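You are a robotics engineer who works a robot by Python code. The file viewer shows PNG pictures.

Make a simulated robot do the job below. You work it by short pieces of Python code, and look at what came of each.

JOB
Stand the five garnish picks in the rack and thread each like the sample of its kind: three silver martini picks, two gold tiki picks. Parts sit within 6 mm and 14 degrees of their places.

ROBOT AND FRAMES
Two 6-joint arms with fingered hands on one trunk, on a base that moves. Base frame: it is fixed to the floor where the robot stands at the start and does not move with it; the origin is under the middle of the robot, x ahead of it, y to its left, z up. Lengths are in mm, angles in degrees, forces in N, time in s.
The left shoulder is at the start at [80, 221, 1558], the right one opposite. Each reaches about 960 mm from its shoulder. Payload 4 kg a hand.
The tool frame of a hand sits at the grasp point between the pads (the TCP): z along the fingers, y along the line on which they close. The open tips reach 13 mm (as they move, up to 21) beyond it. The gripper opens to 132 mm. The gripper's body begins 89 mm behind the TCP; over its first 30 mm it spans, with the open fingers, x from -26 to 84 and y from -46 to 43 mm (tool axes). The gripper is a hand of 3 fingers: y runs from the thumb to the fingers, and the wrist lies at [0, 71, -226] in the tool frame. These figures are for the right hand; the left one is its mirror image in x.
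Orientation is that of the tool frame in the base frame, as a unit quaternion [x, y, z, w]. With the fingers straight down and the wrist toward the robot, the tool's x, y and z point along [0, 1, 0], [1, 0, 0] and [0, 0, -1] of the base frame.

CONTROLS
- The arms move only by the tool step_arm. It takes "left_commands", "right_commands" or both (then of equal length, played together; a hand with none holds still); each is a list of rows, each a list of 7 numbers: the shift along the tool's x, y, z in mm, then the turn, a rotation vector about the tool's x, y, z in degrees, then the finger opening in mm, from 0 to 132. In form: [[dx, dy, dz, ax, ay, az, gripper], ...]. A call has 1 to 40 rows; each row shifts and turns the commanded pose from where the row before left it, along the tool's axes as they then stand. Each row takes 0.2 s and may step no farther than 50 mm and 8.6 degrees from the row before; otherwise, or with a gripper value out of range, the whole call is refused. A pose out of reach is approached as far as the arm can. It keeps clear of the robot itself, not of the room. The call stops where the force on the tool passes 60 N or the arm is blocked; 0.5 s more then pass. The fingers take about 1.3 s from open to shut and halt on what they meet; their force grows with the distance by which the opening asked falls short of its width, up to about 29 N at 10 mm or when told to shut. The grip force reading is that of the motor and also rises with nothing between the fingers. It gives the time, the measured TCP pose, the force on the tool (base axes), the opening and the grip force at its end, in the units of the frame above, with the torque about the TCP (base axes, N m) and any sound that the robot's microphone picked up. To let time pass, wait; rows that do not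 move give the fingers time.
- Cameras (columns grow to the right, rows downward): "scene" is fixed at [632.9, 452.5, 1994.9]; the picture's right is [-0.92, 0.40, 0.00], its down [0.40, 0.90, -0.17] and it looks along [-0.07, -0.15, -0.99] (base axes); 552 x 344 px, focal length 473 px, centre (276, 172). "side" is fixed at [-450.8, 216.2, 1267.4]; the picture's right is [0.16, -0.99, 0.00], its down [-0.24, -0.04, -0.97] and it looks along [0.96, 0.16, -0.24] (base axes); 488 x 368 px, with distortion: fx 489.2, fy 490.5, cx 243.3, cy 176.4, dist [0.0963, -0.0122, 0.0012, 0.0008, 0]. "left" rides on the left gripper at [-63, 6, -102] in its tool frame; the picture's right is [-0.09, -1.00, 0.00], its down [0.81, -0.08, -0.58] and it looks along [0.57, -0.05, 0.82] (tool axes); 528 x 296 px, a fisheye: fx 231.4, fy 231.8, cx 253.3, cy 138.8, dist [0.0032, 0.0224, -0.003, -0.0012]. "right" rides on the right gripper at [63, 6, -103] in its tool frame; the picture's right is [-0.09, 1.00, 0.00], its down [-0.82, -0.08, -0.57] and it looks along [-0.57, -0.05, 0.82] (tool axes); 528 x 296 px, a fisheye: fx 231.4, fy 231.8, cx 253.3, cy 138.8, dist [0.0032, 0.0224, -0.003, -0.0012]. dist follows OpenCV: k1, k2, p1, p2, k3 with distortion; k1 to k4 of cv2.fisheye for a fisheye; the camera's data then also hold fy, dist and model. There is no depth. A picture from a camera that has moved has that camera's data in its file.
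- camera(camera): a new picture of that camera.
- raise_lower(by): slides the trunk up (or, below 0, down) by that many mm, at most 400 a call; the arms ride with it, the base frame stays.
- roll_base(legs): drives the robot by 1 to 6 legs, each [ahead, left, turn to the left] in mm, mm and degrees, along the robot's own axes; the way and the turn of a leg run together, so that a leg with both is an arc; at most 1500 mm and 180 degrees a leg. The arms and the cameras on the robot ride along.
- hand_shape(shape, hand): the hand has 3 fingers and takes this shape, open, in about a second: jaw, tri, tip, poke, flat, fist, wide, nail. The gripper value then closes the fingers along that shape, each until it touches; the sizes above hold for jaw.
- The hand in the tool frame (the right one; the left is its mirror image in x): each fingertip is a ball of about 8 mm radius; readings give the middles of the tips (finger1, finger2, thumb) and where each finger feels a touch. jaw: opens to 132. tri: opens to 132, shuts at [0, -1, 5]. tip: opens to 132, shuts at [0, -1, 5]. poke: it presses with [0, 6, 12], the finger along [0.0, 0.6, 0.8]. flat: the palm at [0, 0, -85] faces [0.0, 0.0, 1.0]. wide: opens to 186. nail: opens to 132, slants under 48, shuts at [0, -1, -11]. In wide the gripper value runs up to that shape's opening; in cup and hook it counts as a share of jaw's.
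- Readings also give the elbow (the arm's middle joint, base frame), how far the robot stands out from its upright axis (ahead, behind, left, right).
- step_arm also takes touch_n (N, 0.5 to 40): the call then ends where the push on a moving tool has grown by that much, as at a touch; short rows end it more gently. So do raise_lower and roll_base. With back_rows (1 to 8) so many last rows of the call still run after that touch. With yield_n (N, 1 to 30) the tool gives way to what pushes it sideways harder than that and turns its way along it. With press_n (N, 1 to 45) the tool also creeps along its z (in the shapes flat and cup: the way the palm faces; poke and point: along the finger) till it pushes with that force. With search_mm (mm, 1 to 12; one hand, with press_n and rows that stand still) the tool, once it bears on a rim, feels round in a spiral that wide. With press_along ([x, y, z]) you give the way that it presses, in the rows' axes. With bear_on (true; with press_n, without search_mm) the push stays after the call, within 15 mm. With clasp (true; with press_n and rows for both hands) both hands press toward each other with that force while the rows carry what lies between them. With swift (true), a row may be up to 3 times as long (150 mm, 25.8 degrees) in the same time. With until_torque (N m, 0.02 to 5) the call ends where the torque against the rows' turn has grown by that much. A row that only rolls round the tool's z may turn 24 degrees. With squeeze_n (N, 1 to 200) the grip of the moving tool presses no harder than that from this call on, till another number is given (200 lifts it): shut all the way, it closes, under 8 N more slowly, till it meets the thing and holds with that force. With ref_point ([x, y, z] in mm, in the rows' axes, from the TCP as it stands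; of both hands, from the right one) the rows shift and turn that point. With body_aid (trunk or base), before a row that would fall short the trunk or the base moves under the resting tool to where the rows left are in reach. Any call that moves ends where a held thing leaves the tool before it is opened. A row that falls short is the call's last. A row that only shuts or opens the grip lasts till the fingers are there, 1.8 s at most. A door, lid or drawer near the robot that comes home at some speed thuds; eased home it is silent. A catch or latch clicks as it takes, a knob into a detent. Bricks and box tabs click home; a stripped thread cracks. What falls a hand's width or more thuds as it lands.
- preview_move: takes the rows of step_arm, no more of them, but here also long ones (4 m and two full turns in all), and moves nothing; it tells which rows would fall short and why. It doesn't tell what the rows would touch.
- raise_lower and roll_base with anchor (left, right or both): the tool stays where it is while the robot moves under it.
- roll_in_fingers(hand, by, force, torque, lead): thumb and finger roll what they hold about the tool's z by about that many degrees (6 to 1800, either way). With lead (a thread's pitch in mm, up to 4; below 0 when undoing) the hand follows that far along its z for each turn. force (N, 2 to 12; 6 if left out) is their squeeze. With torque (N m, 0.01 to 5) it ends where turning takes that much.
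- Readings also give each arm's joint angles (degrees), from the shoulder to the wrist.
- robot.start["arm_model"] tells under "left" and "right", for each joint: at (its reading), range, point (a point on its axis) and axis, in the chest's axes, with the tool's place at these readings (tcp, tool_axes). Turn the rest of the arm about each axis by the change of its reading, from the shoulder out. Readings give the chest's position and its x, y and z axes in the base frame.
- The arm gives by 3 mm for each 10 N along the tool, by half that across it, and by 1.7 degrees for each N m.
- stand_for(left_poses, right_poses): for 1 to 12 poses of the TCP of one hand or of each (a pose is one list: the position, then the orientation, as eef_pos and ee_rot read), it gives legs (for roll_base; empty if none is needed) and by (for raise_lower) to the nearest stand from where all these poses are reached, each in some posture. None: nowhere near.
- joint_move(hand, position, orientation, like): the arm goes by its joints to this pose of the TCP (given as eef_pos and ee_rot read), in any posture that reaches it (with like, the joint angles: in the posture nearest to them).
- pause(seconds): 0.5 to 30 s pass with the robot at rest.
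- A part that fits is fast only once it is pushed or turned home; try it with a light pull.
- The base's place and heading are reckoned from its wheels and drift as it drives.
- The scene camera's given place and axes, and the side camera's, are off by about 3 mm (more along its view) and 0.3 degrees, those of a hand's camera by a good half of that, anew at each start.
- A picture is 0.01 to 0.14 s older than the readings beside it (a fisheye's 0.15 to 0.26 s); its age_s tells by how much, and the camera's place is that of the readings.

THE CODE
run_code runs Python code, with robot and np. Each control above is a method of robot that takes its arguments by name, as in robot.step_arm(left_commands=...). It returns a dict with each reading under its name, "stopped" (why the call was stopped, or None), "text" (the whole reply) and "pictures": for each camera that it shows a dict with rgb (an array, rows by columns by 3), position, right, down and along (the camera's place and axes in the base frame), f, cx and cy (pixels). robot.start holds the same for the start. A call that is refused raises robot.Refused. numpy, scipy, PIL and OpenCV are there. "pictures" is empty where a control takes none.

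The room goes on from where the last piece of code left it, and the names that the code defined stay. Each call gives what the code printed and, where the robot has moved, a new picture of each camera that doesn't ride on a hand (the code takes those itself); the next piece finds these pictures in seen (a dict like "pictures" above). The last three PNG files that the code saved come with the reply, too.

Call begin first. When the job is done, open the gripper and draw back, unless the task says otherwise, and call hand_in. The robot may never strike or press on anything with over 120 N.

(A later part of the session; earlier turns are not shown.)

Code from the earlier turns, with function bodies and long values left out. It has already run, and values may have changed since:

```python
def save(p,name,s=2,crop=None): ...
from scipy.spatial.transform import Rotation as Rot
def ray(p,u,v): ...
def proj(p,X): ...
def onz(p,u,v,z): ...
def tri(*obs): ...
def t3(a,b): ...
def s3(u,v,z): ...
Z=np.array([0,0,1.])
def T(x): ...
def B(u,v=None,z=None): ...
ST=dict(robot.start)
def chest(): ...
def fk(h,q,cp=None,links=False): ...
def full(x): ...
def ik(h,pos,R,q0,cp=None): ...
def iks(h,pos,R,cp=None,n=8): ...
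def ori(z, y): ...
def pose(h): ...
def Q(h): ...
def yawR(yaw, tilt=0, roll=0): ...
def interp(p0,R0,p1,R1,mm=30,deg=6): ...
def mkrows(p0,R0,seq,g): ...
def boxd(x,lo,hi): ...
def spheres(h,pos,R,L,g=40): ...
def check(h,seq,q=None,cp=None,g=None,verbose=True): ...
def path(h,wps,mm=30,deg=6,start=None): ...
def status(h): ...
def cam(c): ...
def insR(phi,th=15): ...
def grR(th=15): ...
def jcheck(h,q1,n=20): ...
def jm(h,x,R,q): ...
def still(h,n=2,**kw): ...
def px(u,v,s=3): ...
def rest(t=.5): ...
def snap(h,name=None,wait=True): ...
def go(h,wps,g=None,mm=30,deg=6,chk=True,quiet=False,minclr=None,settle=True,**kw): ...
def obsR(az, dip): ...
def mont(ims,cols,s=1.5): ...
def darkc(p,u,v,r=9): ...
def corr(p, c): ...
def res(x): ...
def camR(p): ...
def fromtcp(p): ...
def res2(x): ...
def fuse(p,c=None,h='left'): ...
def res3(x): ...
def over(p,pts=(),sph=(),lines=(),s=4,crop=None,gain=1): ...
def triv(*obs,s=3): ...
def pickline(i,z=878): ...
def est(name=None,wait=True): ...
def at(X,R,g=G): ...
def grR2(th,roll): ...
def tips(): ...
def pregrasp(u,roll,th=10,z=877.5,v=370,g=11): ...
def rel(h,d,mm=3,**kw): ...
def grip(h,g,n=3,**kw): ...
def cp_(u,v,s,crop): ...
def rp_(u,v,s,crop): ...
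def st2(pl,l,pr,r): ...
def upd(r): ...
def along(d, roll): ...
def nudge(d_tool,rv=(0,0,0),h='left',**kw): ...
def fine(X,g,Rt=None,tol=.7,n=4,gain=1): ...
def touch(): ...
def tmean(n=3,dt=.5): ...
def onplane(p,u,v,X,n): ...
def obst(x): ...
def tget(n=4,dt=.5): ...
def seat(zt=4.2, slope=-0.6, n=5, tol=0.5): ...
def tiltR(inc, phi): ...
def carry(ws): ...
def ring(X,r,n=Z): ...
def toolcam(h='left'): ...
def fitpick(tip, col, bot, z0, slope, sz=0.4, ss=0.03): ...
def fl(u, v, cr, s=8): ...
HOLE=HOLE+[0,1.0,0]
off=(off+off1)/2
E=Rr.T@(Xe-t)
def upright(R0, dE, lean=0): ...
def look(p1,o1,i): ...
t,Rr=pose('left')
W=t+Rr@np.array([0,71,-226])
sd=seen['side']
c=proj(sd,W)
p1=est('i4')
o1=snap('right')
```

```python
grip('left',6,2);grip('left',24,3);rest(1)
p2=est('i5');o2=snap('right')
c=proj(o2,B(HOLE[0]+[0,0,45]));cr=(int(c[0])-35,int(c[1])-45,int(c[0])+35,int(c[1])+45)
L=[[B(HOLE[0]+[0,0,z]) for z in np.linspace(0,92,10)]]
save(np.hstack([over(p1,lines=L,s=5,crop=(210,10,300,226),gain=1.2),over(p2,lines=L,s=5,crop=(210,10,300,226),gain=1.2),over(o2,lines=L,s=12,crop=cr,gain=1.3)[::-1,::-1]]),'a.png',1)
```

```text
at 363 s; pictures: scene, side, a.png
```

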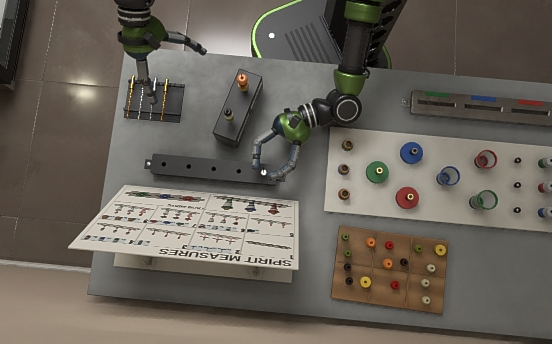

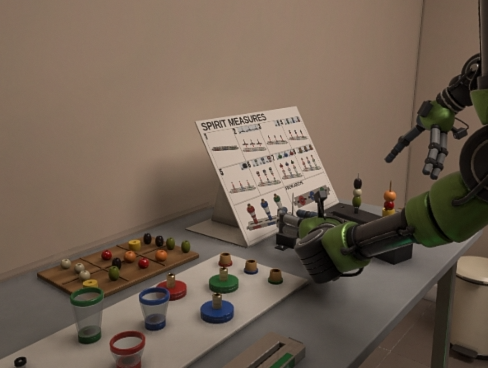

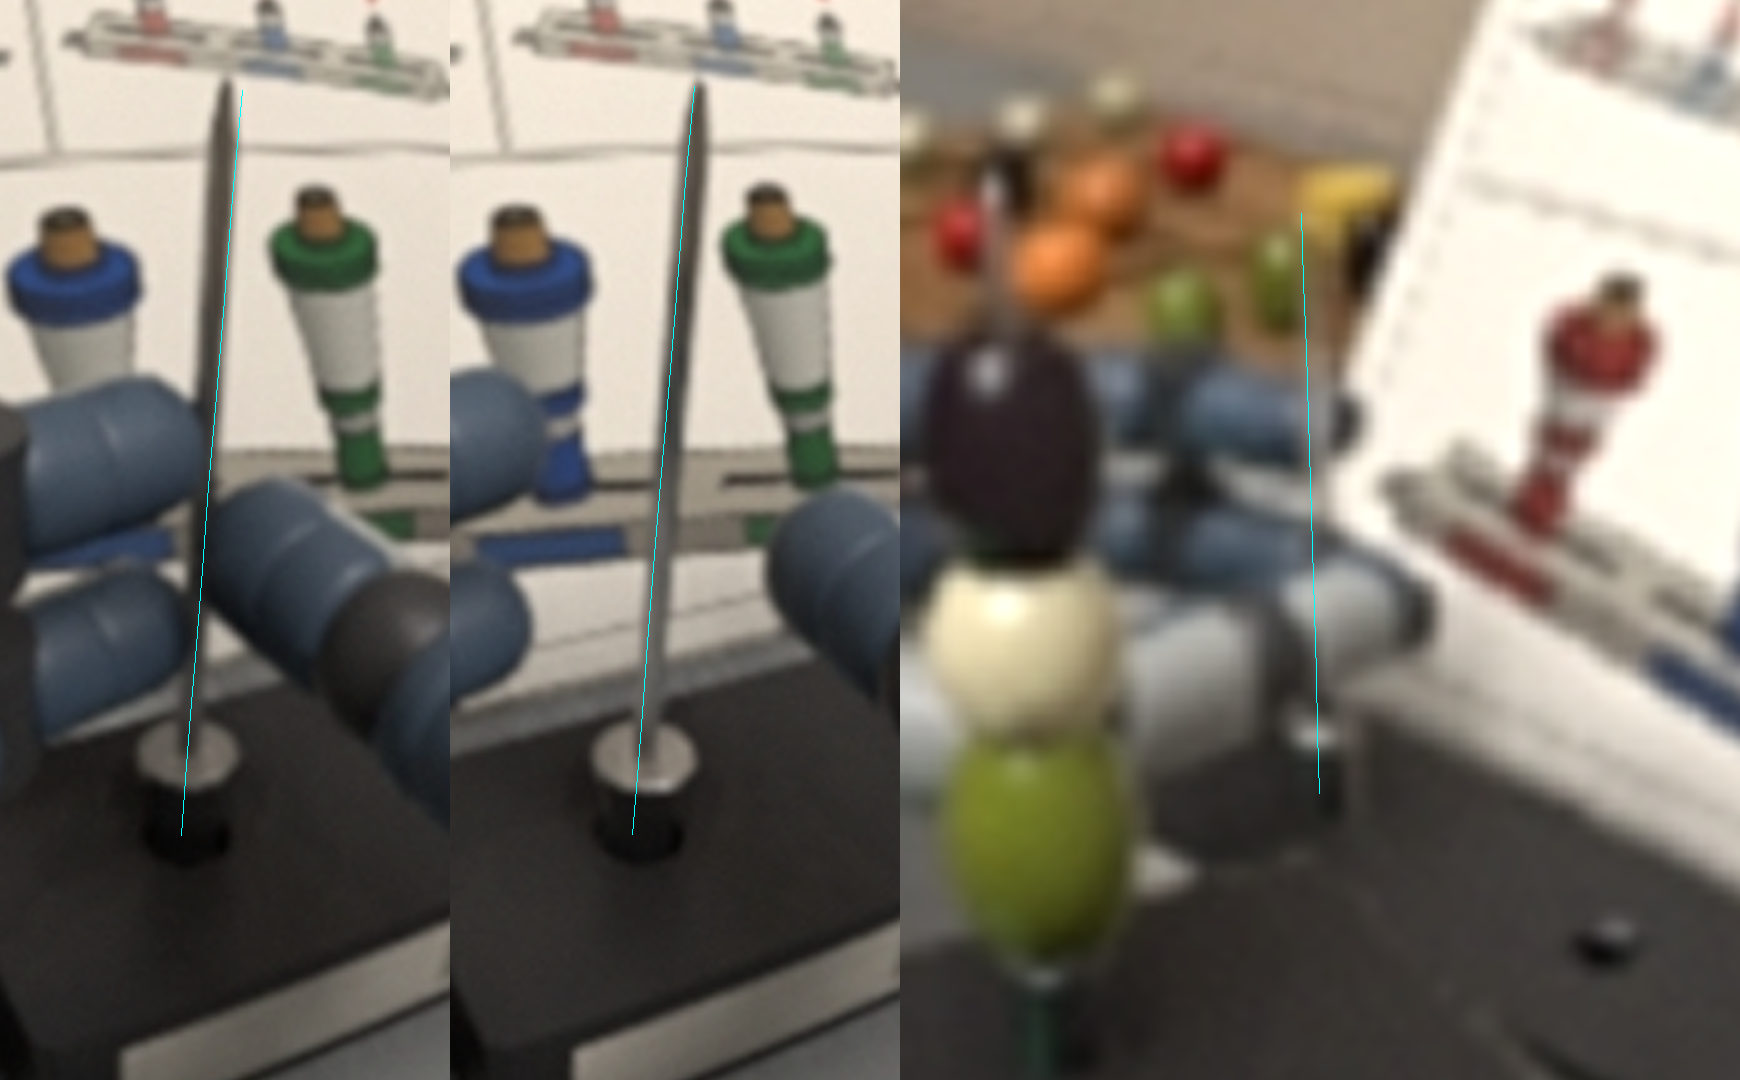

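```python
def seat(zt=4.3,slope=0,n=5,tol=.5,stol=1.0,sq=3):
    for i in range(n):
        a=tget(5)
        if a is None: return None
        zm=(a[0,2]+a[1,2]+2*a[2,2])/4;sl=a[1,2]-a[0,2];print('z %.2f slope %.2f'%(zm,sl),a.round(1).tolist())
        if (abs(zm-zt)<tol and abs(sl-slope)<stol) or i==n-1: return a
        grip('left',7,2)
        dz=(zm-zt)*.65 if abs(zm-zt)>.3 else 0;ang=np.clip(np.degrees((slope-sl)/24)*.6,-2.5,2.5) if abs(sl-slope)>.7 else 0
        nudge((0,0,dz),(0,ang,0));rest()
        grip('left',0,1,squeeze_n=sq)
Xt,e=tri((p2,*cp_(250,80,5,(210,10))),(o2,*(np.array(fl(438,215,cr,12))-off)));print(T(Xt),e)
Xb=np.array([383.0,526.6,875]);dP=T(Xt)-Xb;dP/=np.linalg.norm(dP);X2=Xb+dP*(953-875)/dP[2];print(dP,X2)
R2=upright(insR(62,0),np.array([1.,0,0]));R2=Rot.from_rotvec(np.cross(Z,B(dP))).as_matrix()@R2
G=np.array([0,0.2,4.5])
go('left',[(at(X2,R2,G),R2)],mm=6,deg=1);p=fine(X2,G,R2,n=3)
t,Rr=p['tcp'];save(over(p,pts=[t+Rr@G],s=6,crop=(190,50,310,230),gain=1.2),'a.png',1)
```

```text
[385.22 530.21 976.52] [0.09 0.09]
[0.02 0.04 1.  ] [384.7  529.37 953.  ]
left T [384.2  525.06 954.2 ] z [0.471, 0.881, -0.045] y [-0.882, 0.472, 0.006] F [0.49 0.15 0.7 ] w 22.9 gf 0.0 q [ 56. -20.  85. 100. -65. -26.] t 364.6
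 err [-0.09  1.18 -0.56] [-0.15 -0.17 -0.21]
 err [ 1.24 -0.3  -0.82] [-0.12 -0.14 -0.17]
 err [-0.16 -0.33  0.97] [0.34 0.03 0.21]
at 367 s; pictures: scene, side, a.png
```

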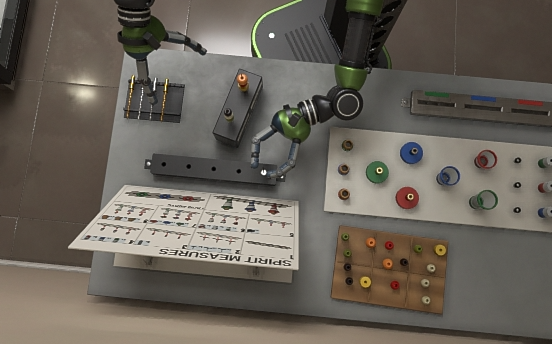

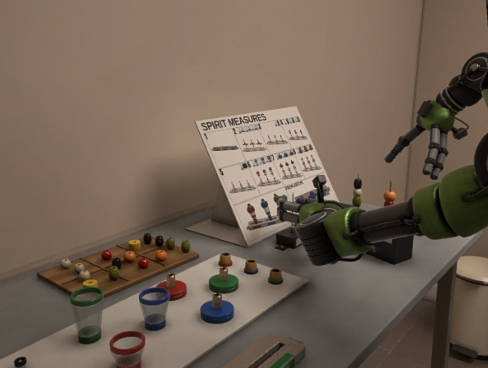

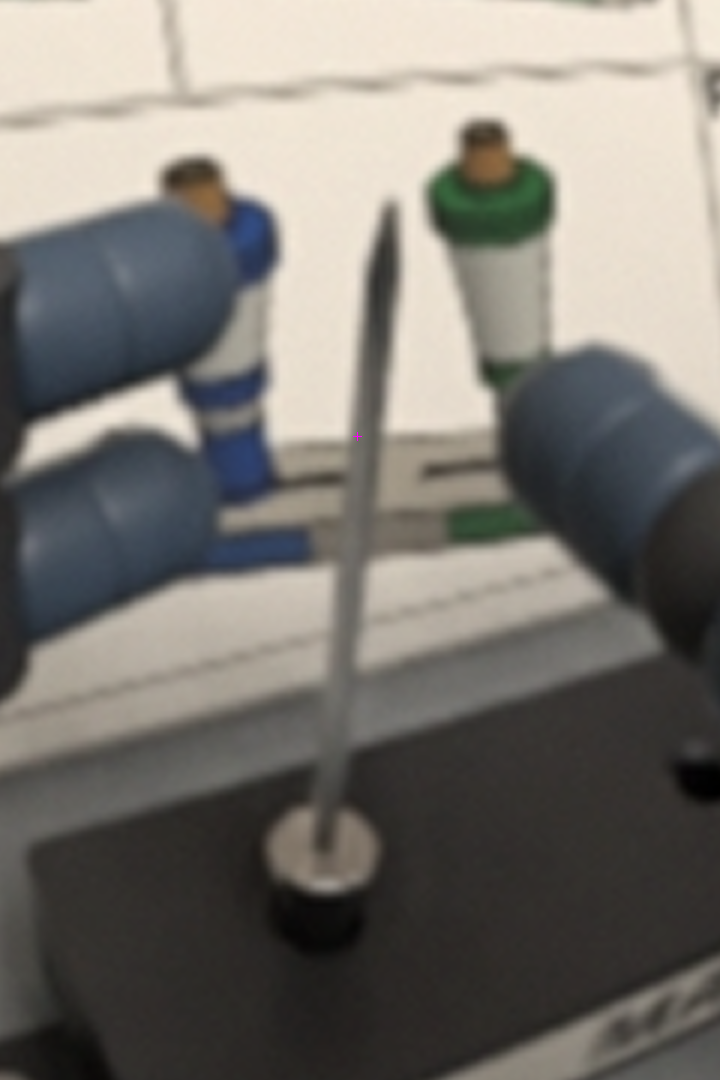

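```python
nudge((2,-.8,.5));rest()
grip('left',7,2,squeeze_n=3);grip('left',0,1,squeeze_n=3);a=seat(zt=4.3,slope=.4)
p1=est('j1');save(over(p1,s=6,crop=(190,50,310,230),gain=1.2),'a.png',1)
check('left',path('left',[((384,527,985),None),((420,540,995),tiltR(88,35)),((500,526,985),tiltR(88,14)),((500,526,951),None)]),g=3)
```

```text
touch None
  touch None
  touch None
  touch None
  touch None
ikerr 0.0 {'table': 32, 'wall': 239, 'sign': 21, 'box': 17, 'smp': 38, 'mat': 28} 
 qend [  51.   10.   52.   81. -103.  -27.] min [  51.  -21.   52.   81. -104.  -27.] max [ 61.  10.  91. 100. -63. -15.] maxstep 7.0
at 373 s; pictures: scene, side, a.png
```

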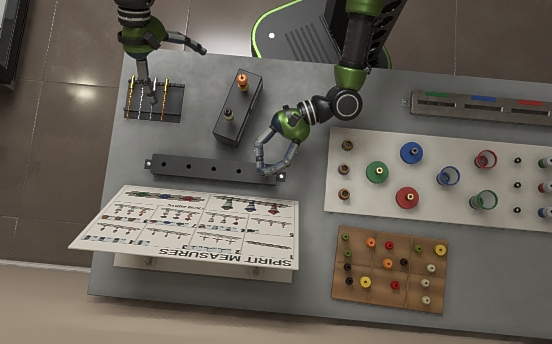

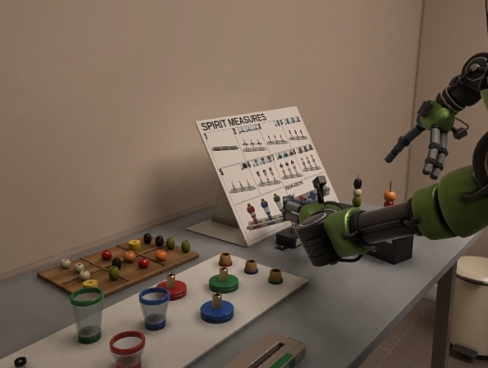

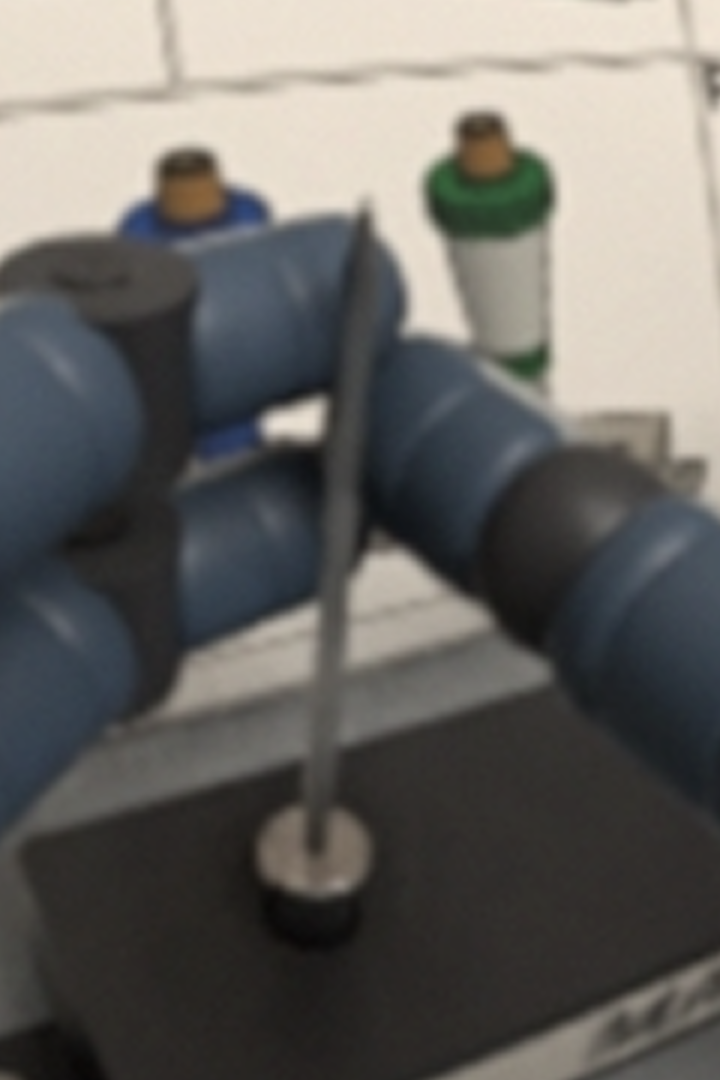

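```python
o3=snap('right')
grip('left',6,2);grip('left',16,3);rest(1)
p2=est('j2');o4=snap('right')
c=proj(o2,B(HOLE[0]+[0,0,55]));cr=(int(c[0])-16,int(c[1])-35,int(c[0])+20,int(c[1])+40)
save(np.hstack([over(o,s=13,crop=cr,gain=1.3)[::-1,::-1] for o in(o2,o3,o4)]),'a.png',1)
save(over(p2,s=6,crop=(190,50,310,230),gain=1.2),'b.png',1)
```

```text
at 378 s; pictures: scene, side, a.png, b.png
```

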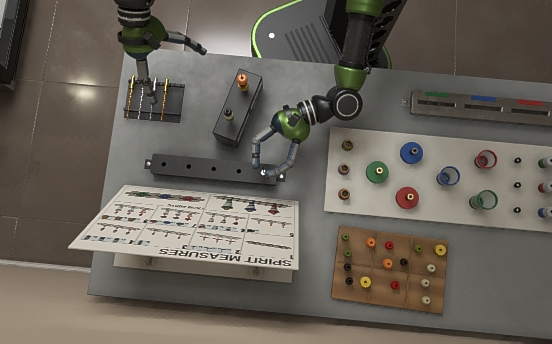

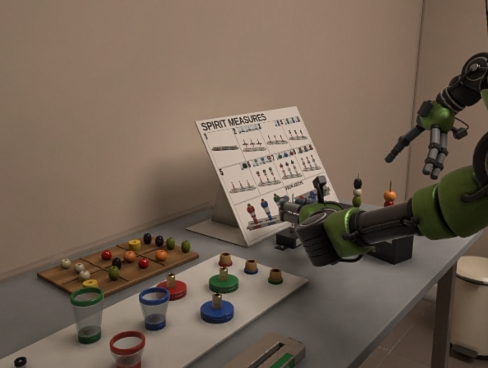

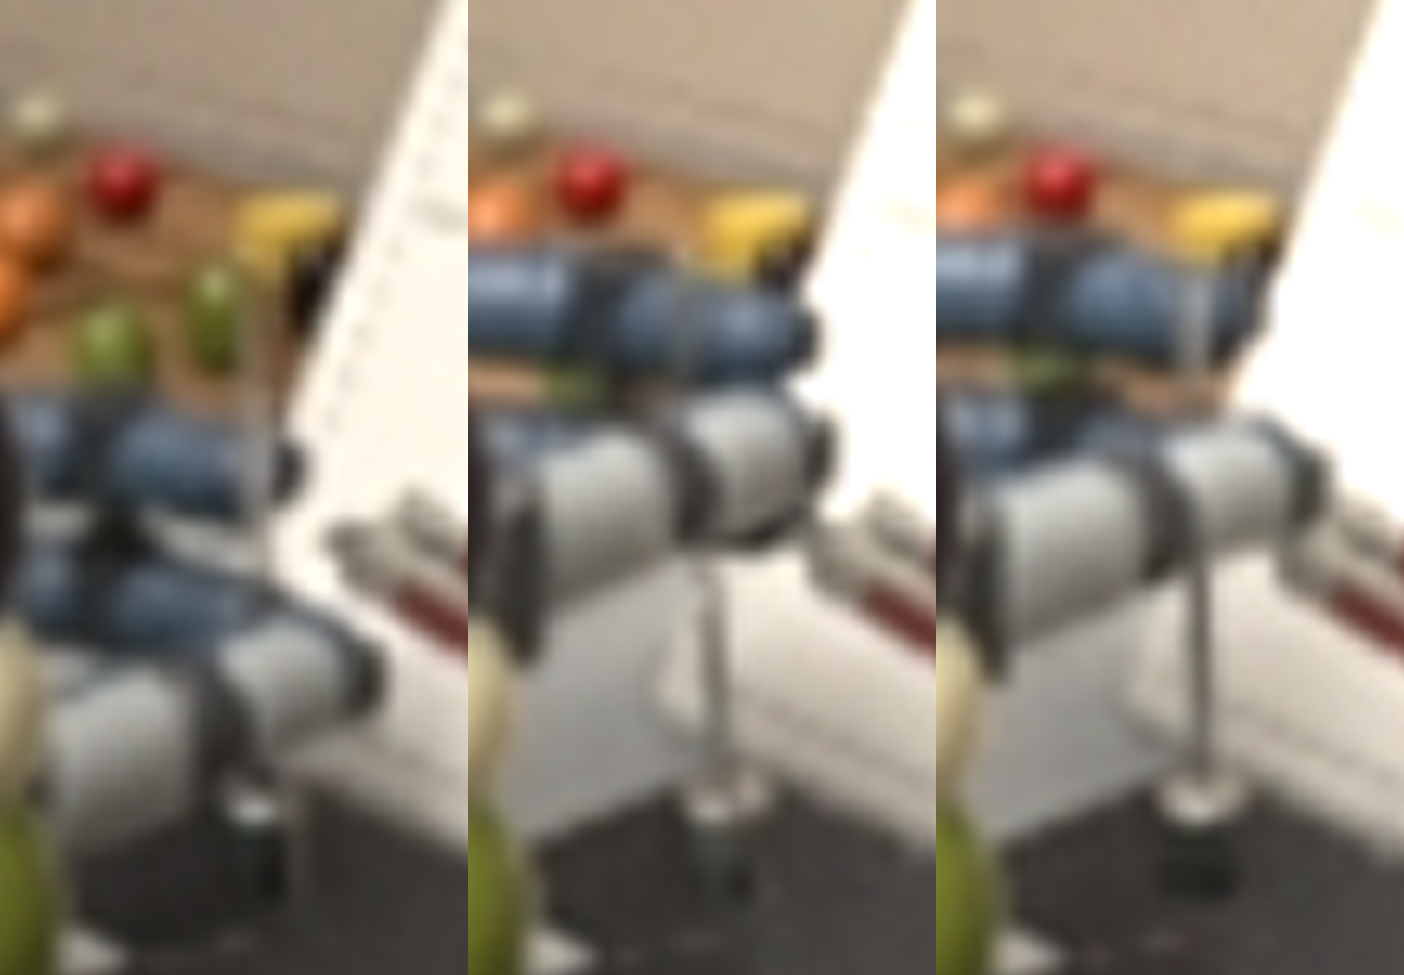

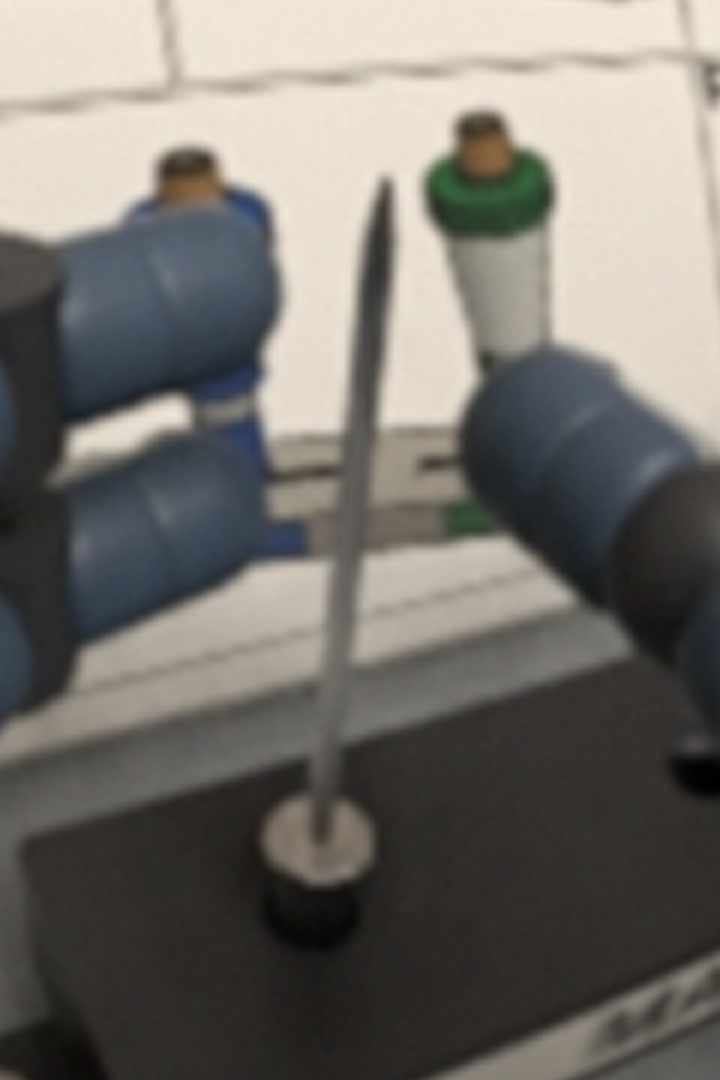

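```python
nudge((0,-.3,-2.7),(0,-2,0));rest();status('left')
grip('left',7,2,squeeze_n=3);grip('left',0,1,squeeze_n=3);a=seat(zt=4.3,slope=.4)
p1=est('j1');save(over(p1,s=6,crop=(190,50,310,230),gain=1.2),'a.png',1);status('left')
```

```text
left T [380.83 521.03 950.6 ] z [0.462, 0.887, -0.004] y [-0.887, 0.462, -0.002] F [ 0.64 -0.33 -0.5 ] w 17.8 gf 0.1 q [ 56. -19.  82. 103. -66. -30.] t 379.0
z 3.23 slope 1.00 [[-11.1, 1.9, 3.0], [12.2, 2.0, 4.0], [-0.3, -1.3, 3.0]]
z 4.15 slope 1.36 [[-10.9, 0.8, 3.8], [12.2, 0.8, 5.2], [0.2, -1.3, 3.8]]
left T [380.99 521.86 950.34] z [0.463, 0.886, -0.005] y [-0.886, 0.463, -0.002] F [ 0.2  -0.57  1.3 ] w 0.3 gf 3.3 q [ 56. -19.  82. 103. -66. -30.] t 390.5
at 390 s; pictures: scene, side, a.png
```

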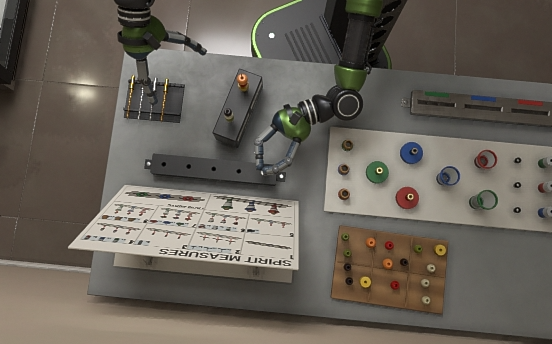

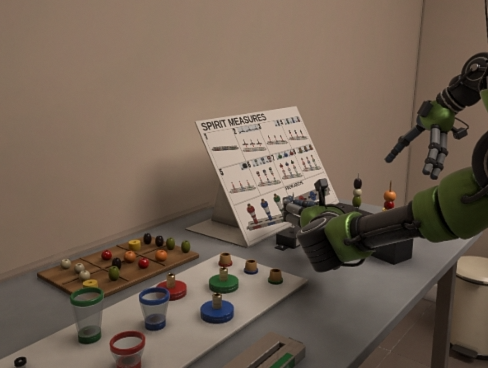

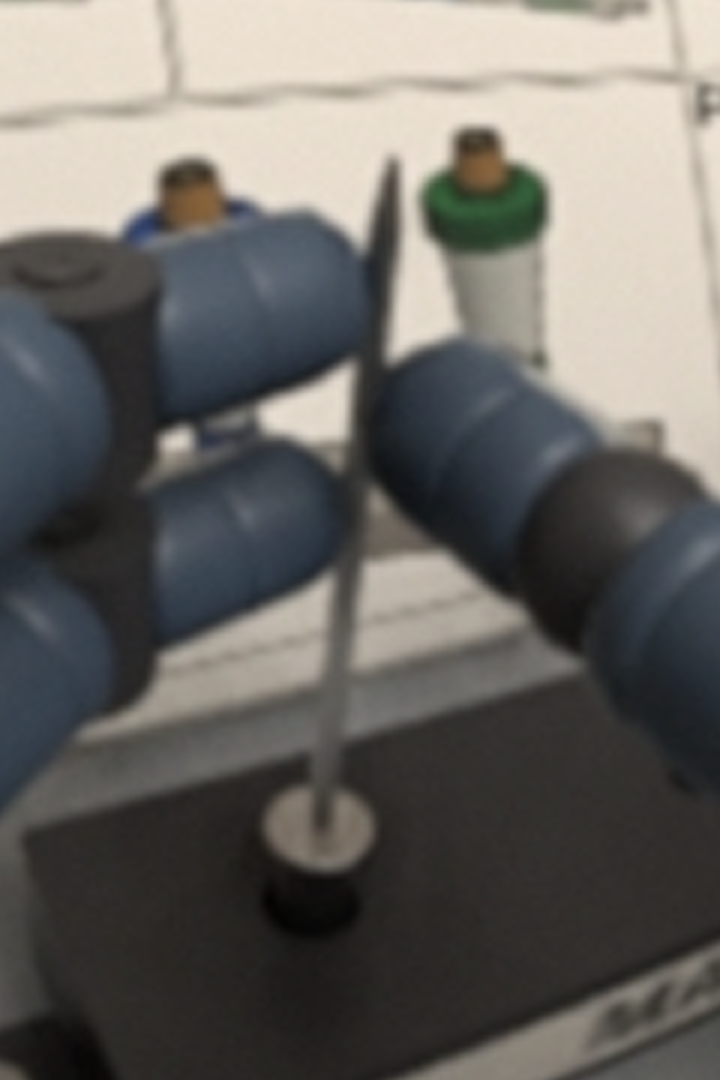

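```python
t,Rr=p1['tcp'];Xb=np.array([383.0,526.8,863.5]);print(Rr.T@(B(Xb)-t))
grip('left',0,2,squeeze_n=5);tmean(2)
rel('left',(0,0,14),mm=2);tmean(2);rel('left',(0,0,20),mm=3);tmean(2)
p2=est('j2');o2=snap('right')
carry([((420,540,992),tiltR(90,38)),((470,535,992),tiltR(90,18)),((498,526,982),tiltR(90,16))])
p3=est('j3');o3=snap('right')
save(np.hstack([over(p,s=6,crop=(210,50,290,230),gain=1.5) for p in(p1,p2,p3)]),'b.png',1)
save(np.vstack([p3['rgb'],o3['rgb'][::-1,::-1]]),'c.png',2.4)
cl,cr=look(p3,o3,2);print(cl,cr)
```

```text
[86.82  0.71  5.71]
t 392.0 touch [[-11.2, 1.0, 4.6], [12.2, 1.0, 4.2], [0.1, -2.0, 4.0]] tips [[-12.6, 6.8, 5.5], [12.1, 7.9, 4.9], [0.4, -8.8, 3.7]] gf 4.9
t 395.5 touch [[-10.9, 1.2, 4.1], [12.2, 0.5, 4.2], [0.4, -1.3, 4.2]] tips [[-12.6, 6.8, 5.5], [12.1, 7.9, 4.9], [0.3, -7.8, 4.9]] gf 4.6
t 398.8 touch [[-11.6, 0.6, 4.1], [11.6, 0.6, 4.0], [0.2, -0.8, 4.2]] tips [[-12.6, 6.8, 5.5], [12.1, 7.9, 4.9], [0.3, -7.8, 4.9]] gf 4.9
[420.94 538.39 991.9 ] [4.1 4.2 4.1]
[469.85 535.47 992.9 ] [3.8 4.2 2.7]
[497.97 527.59 981.4 ] [3.8 4.  3.2]
(207, 178, 277, 250) (169, 84, 213, 129)
at 411 s; pictures: scene, side, b.png, c.png, a.png
```

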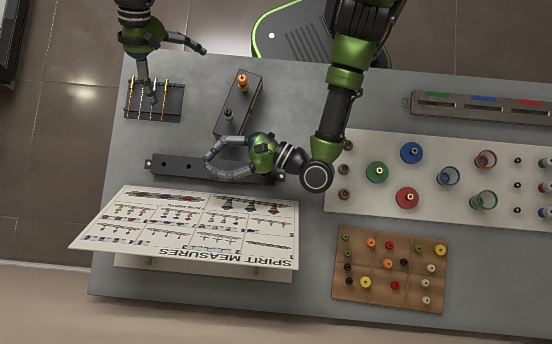

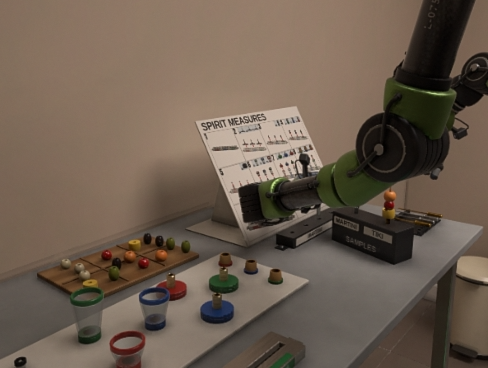

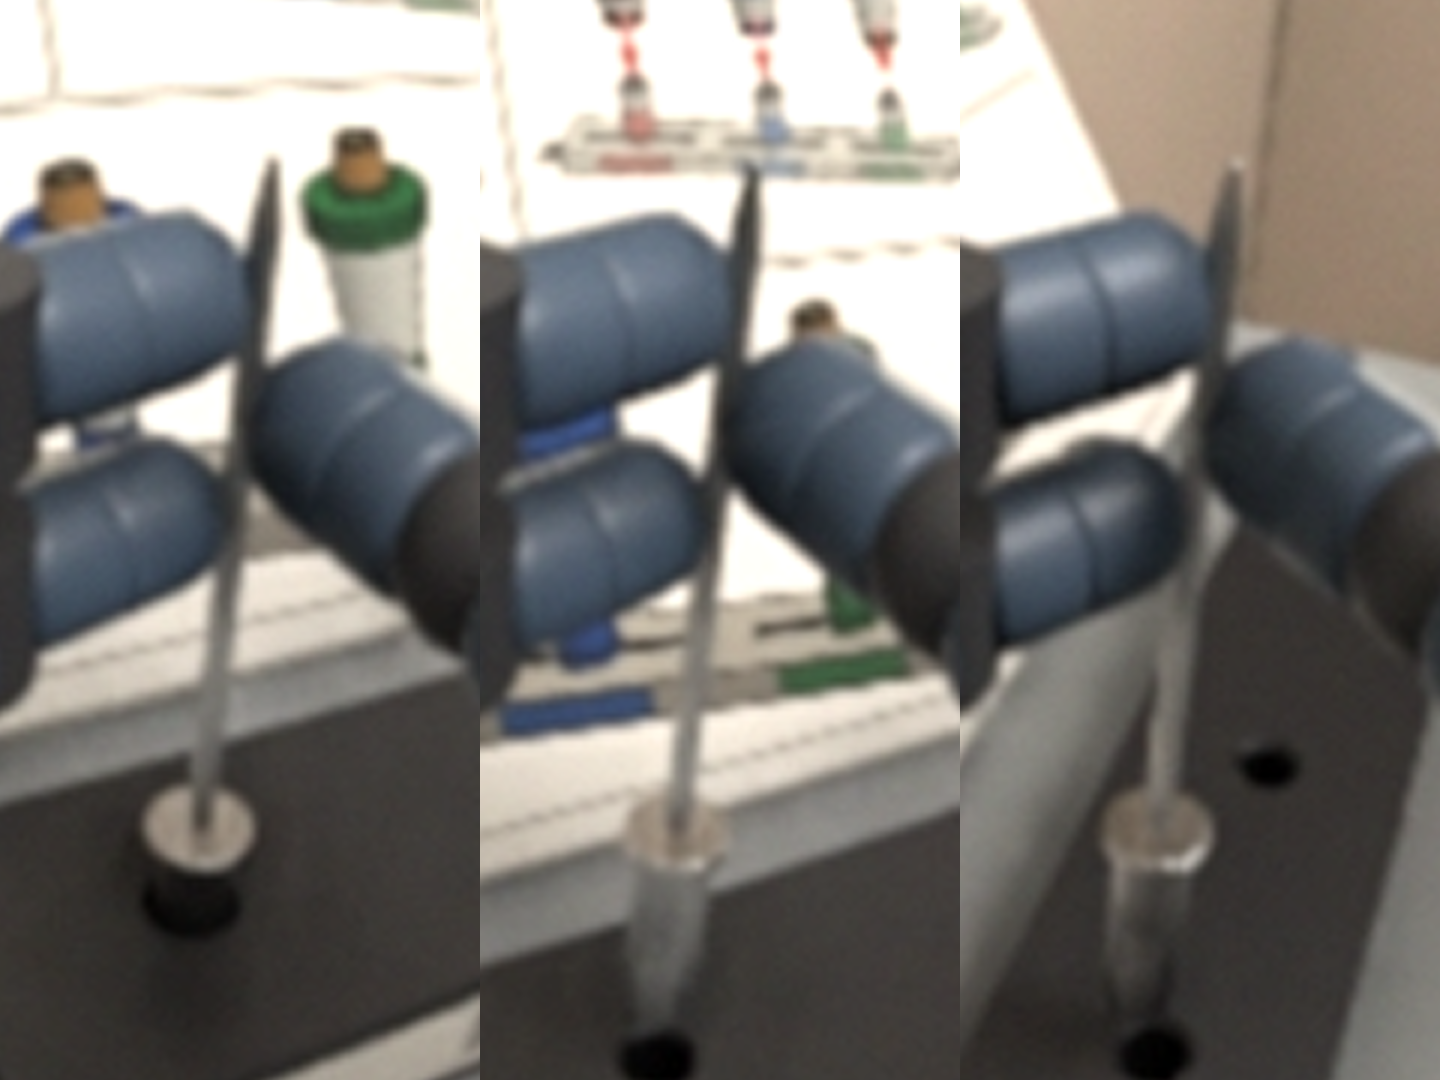

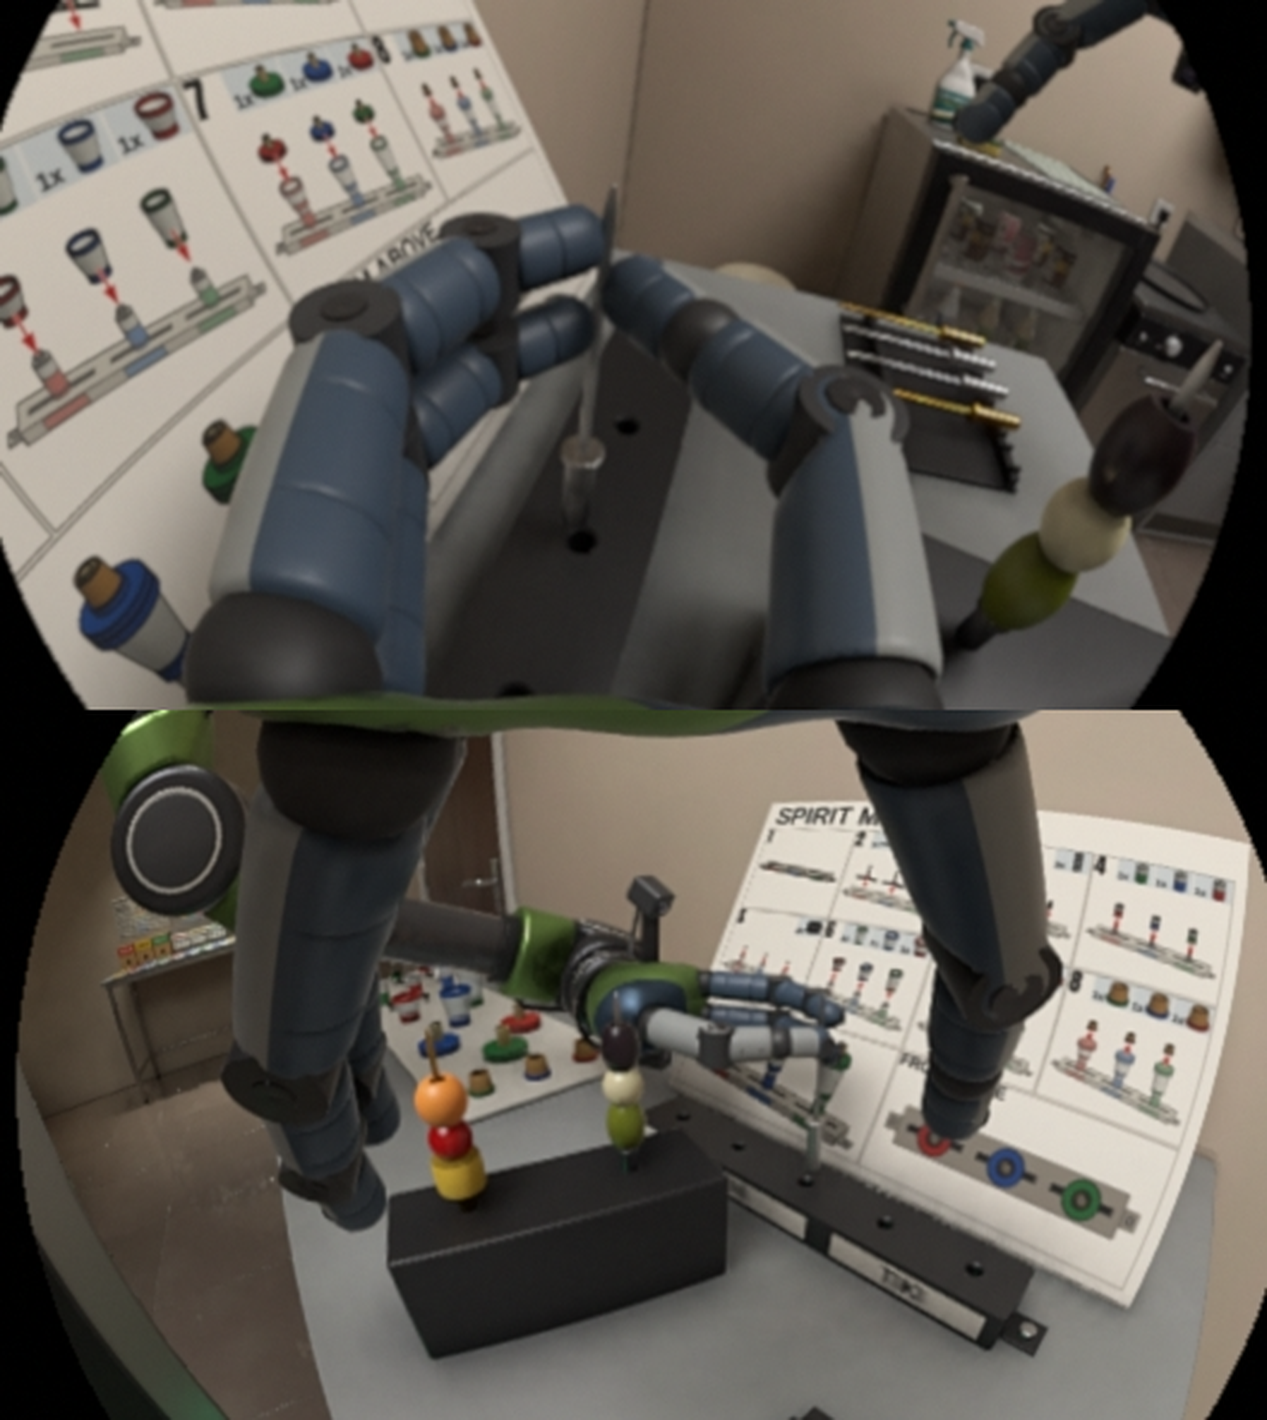

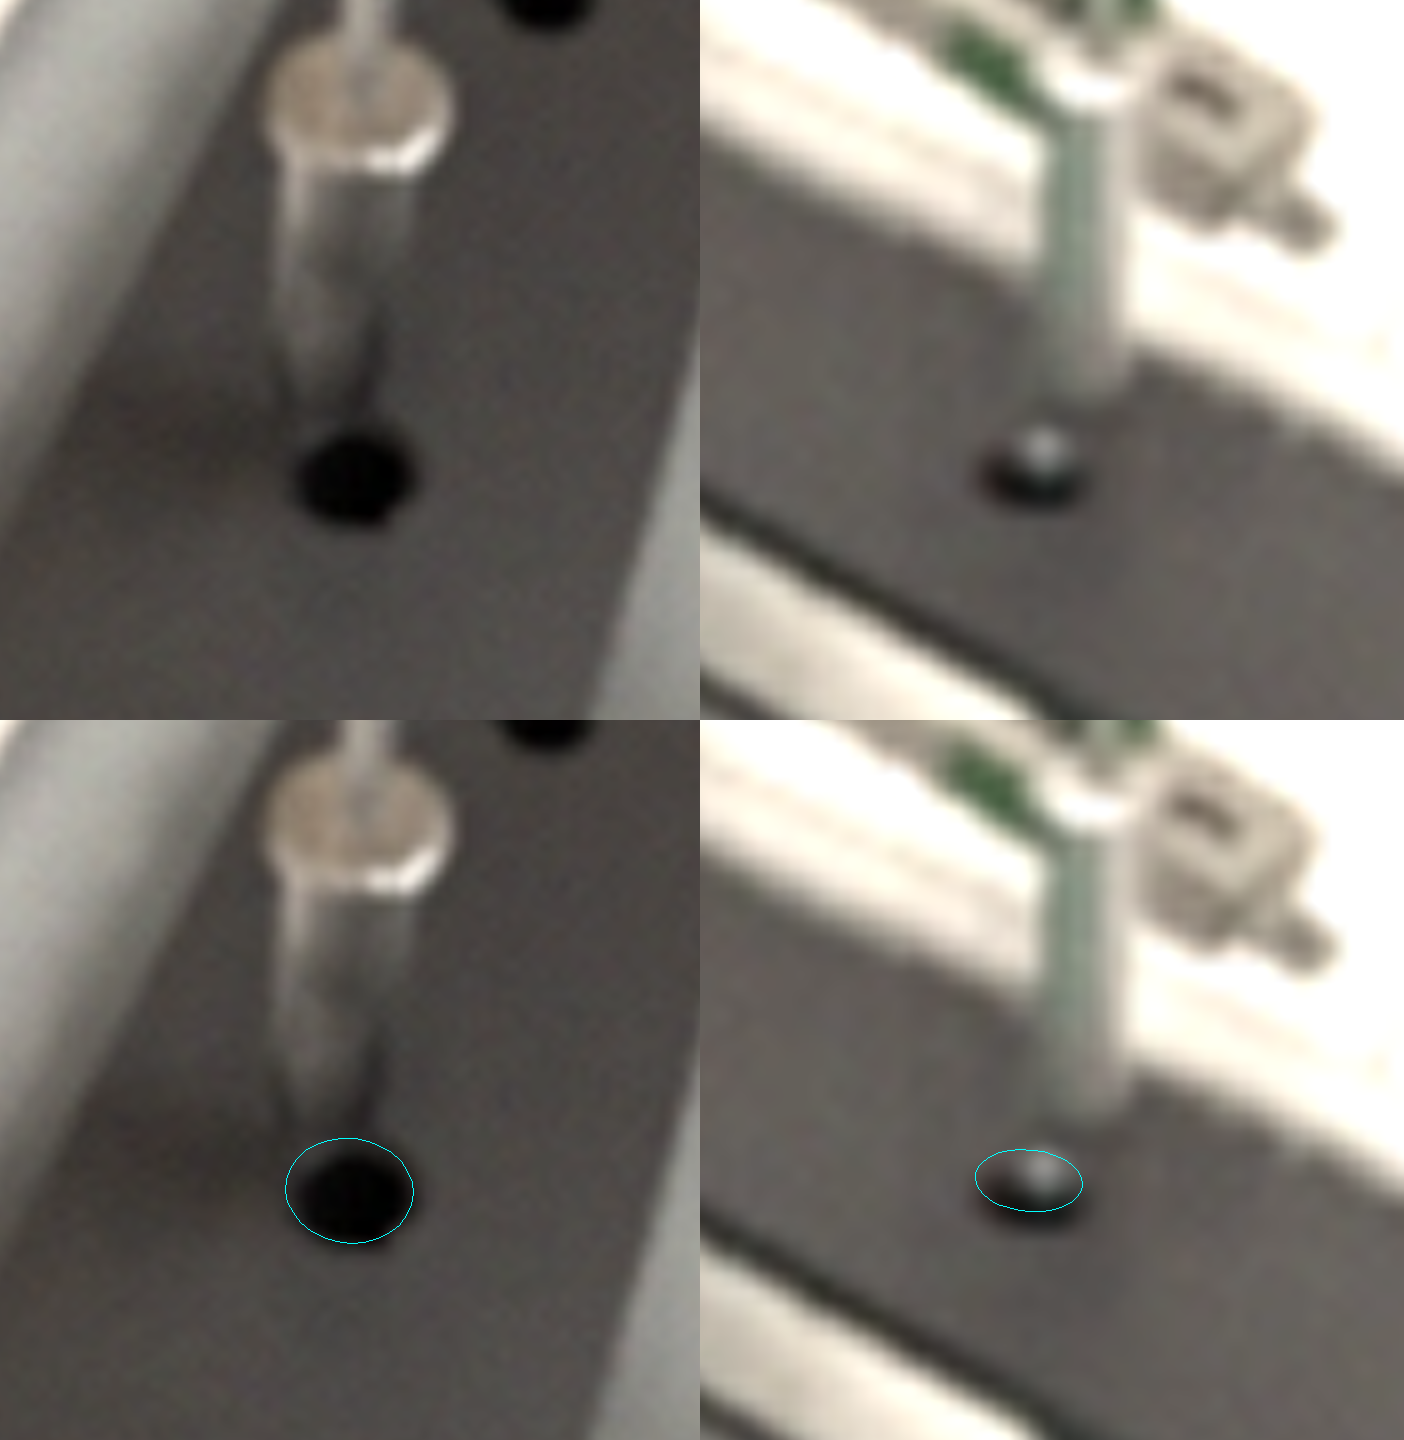

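```python
def relend(p,o,i,cl,cr,le,lh,re,rh):
    H=B(HOLE[i]);a=np.array(cp_(*le,10,cl))-np.array(cp_(*lh,10,cl))+proj(p,H)
    b=np.array(fl(re[0]-700,re[1],cr,16))-np.array(fl(rh[0]-700,rh[1],cr,16))+proj(o,H)
    X,e=tri((p,*a),(o,*b));d=T(X-H);print('end-hole',d,e);return d
d=relend(p3,o3,2,cl,cr,(328,394),(353,475),(1080,385),(1032,470))
t,Rr=p3['tcp'];print(T(t+Rr@[86.8,.7,5.5])-HOLE[2])
rel('left',(-d[0],-d[1],3.5-d[2]),mm=2)
p3=est('j3');o3=snap('right');cl,cr=look(p3,o3,2)
```

```text
end-hole [1.59 3.42 8.52] [0.49 0.49]
[1.1  2.82 8.9 ]
at 414 s; pictures: scene, side, a.png
```

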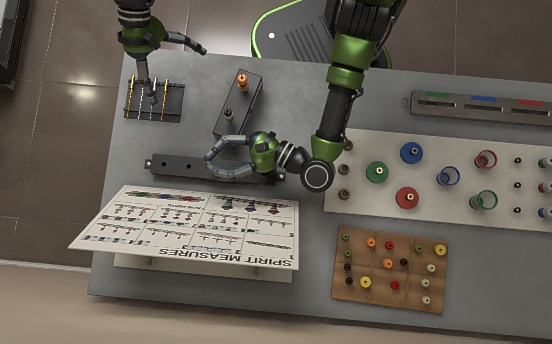

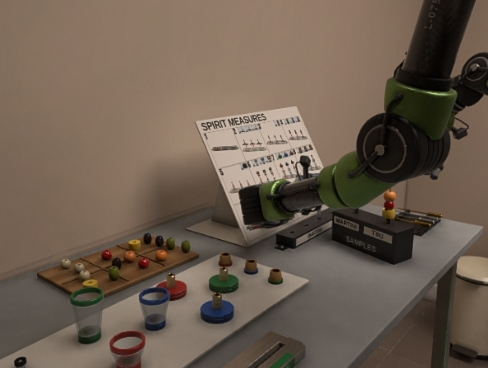

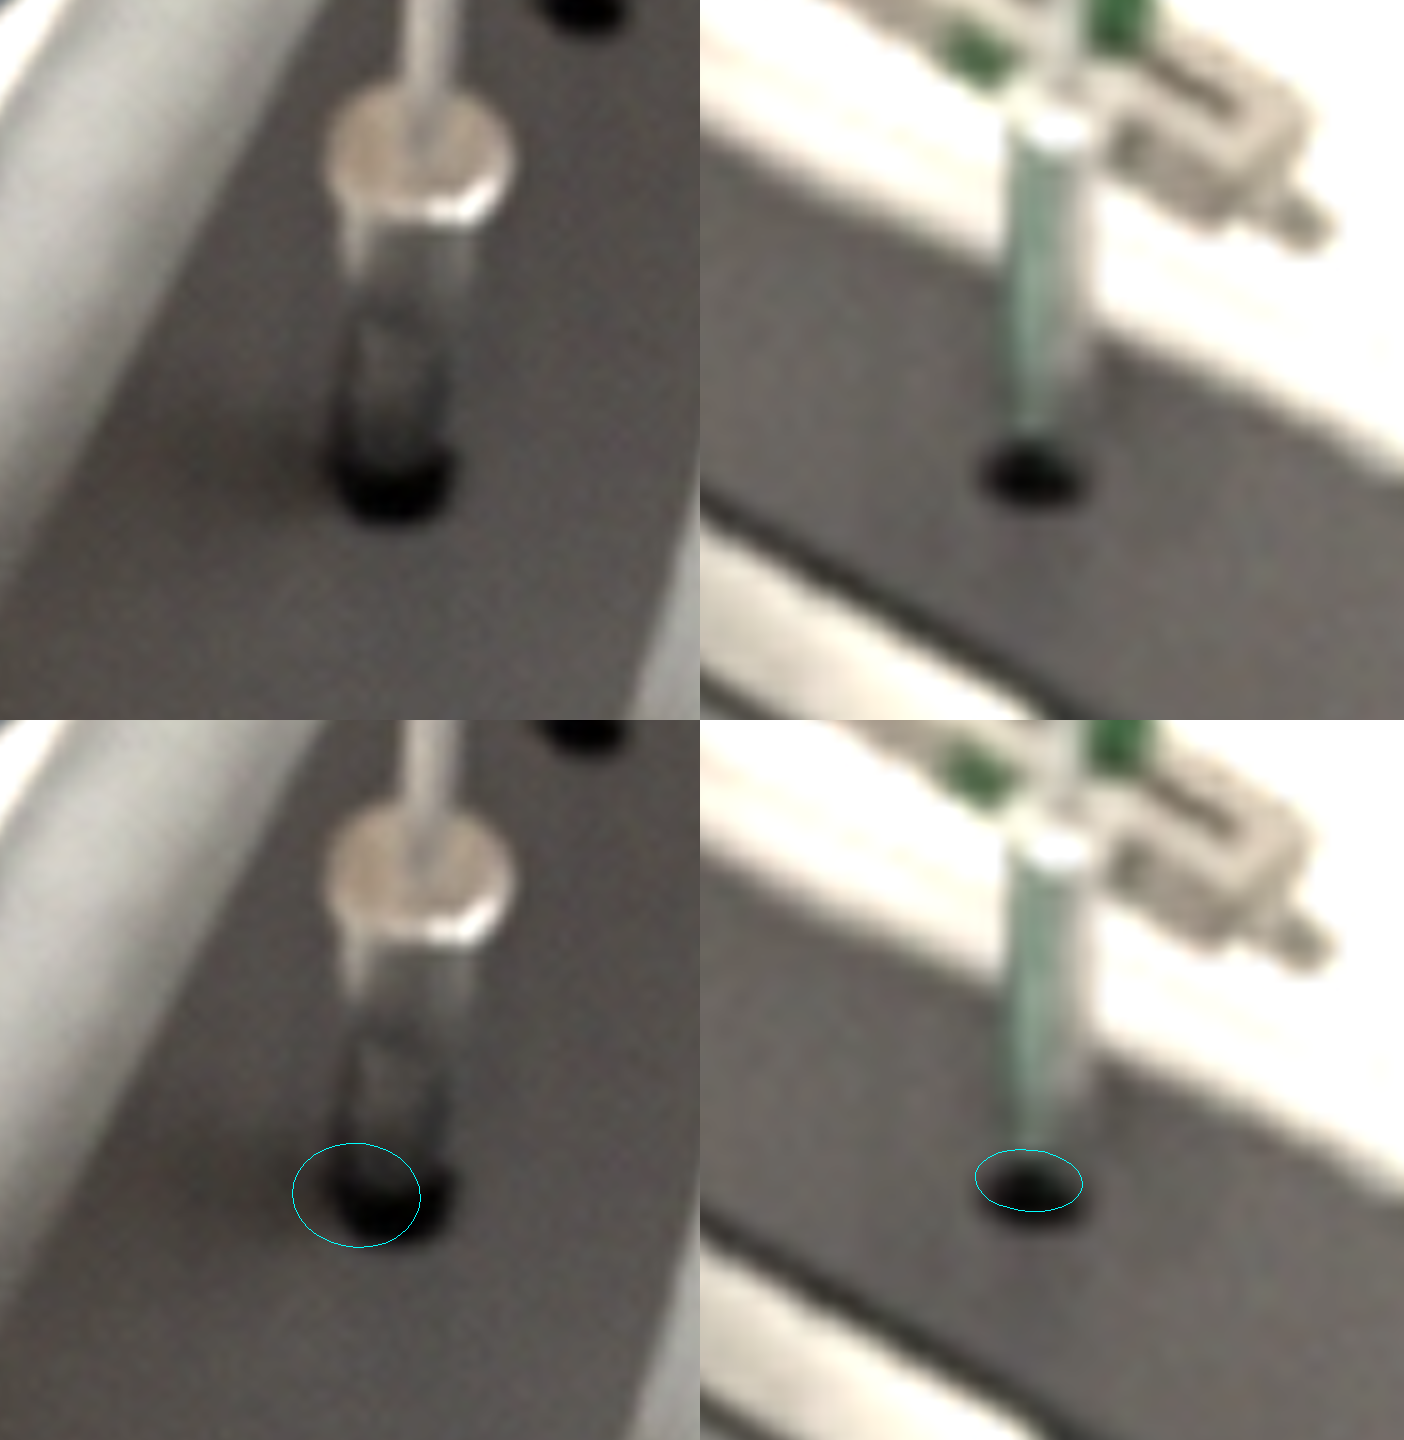

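```python
nudge((0,0,-.6));rest()
r=rel('left',(0,0,-9),mm=1,touch_n=1.5);tmean(2);status('left')
p3=est('j3');o3=snap('right');cl,cr=look(p3,o3,2)
```

```text
t 418.1 touch [[-11.1, 0.5, 4.1], [11.6, 1.0, 4.5], [0.0, -2.0, 4.4]] tips [[-12.6, 6.8, 5.5], [12.3, 8.3, 5.8], [-0.4, -8.8, 2.9]] gf 4.7
left T [495.29 523.14 968.3 ] z [0.961, 0.277, -0.001] y [-0.277, 0.961, -0.006] F [ 0.93  0.17 -1.  ] w 0.0 gf 4.7 q [  51.    6.   60.   84. -103.  -24.] t 418.1
at 419 s; pictures: scene, side, a.png
```

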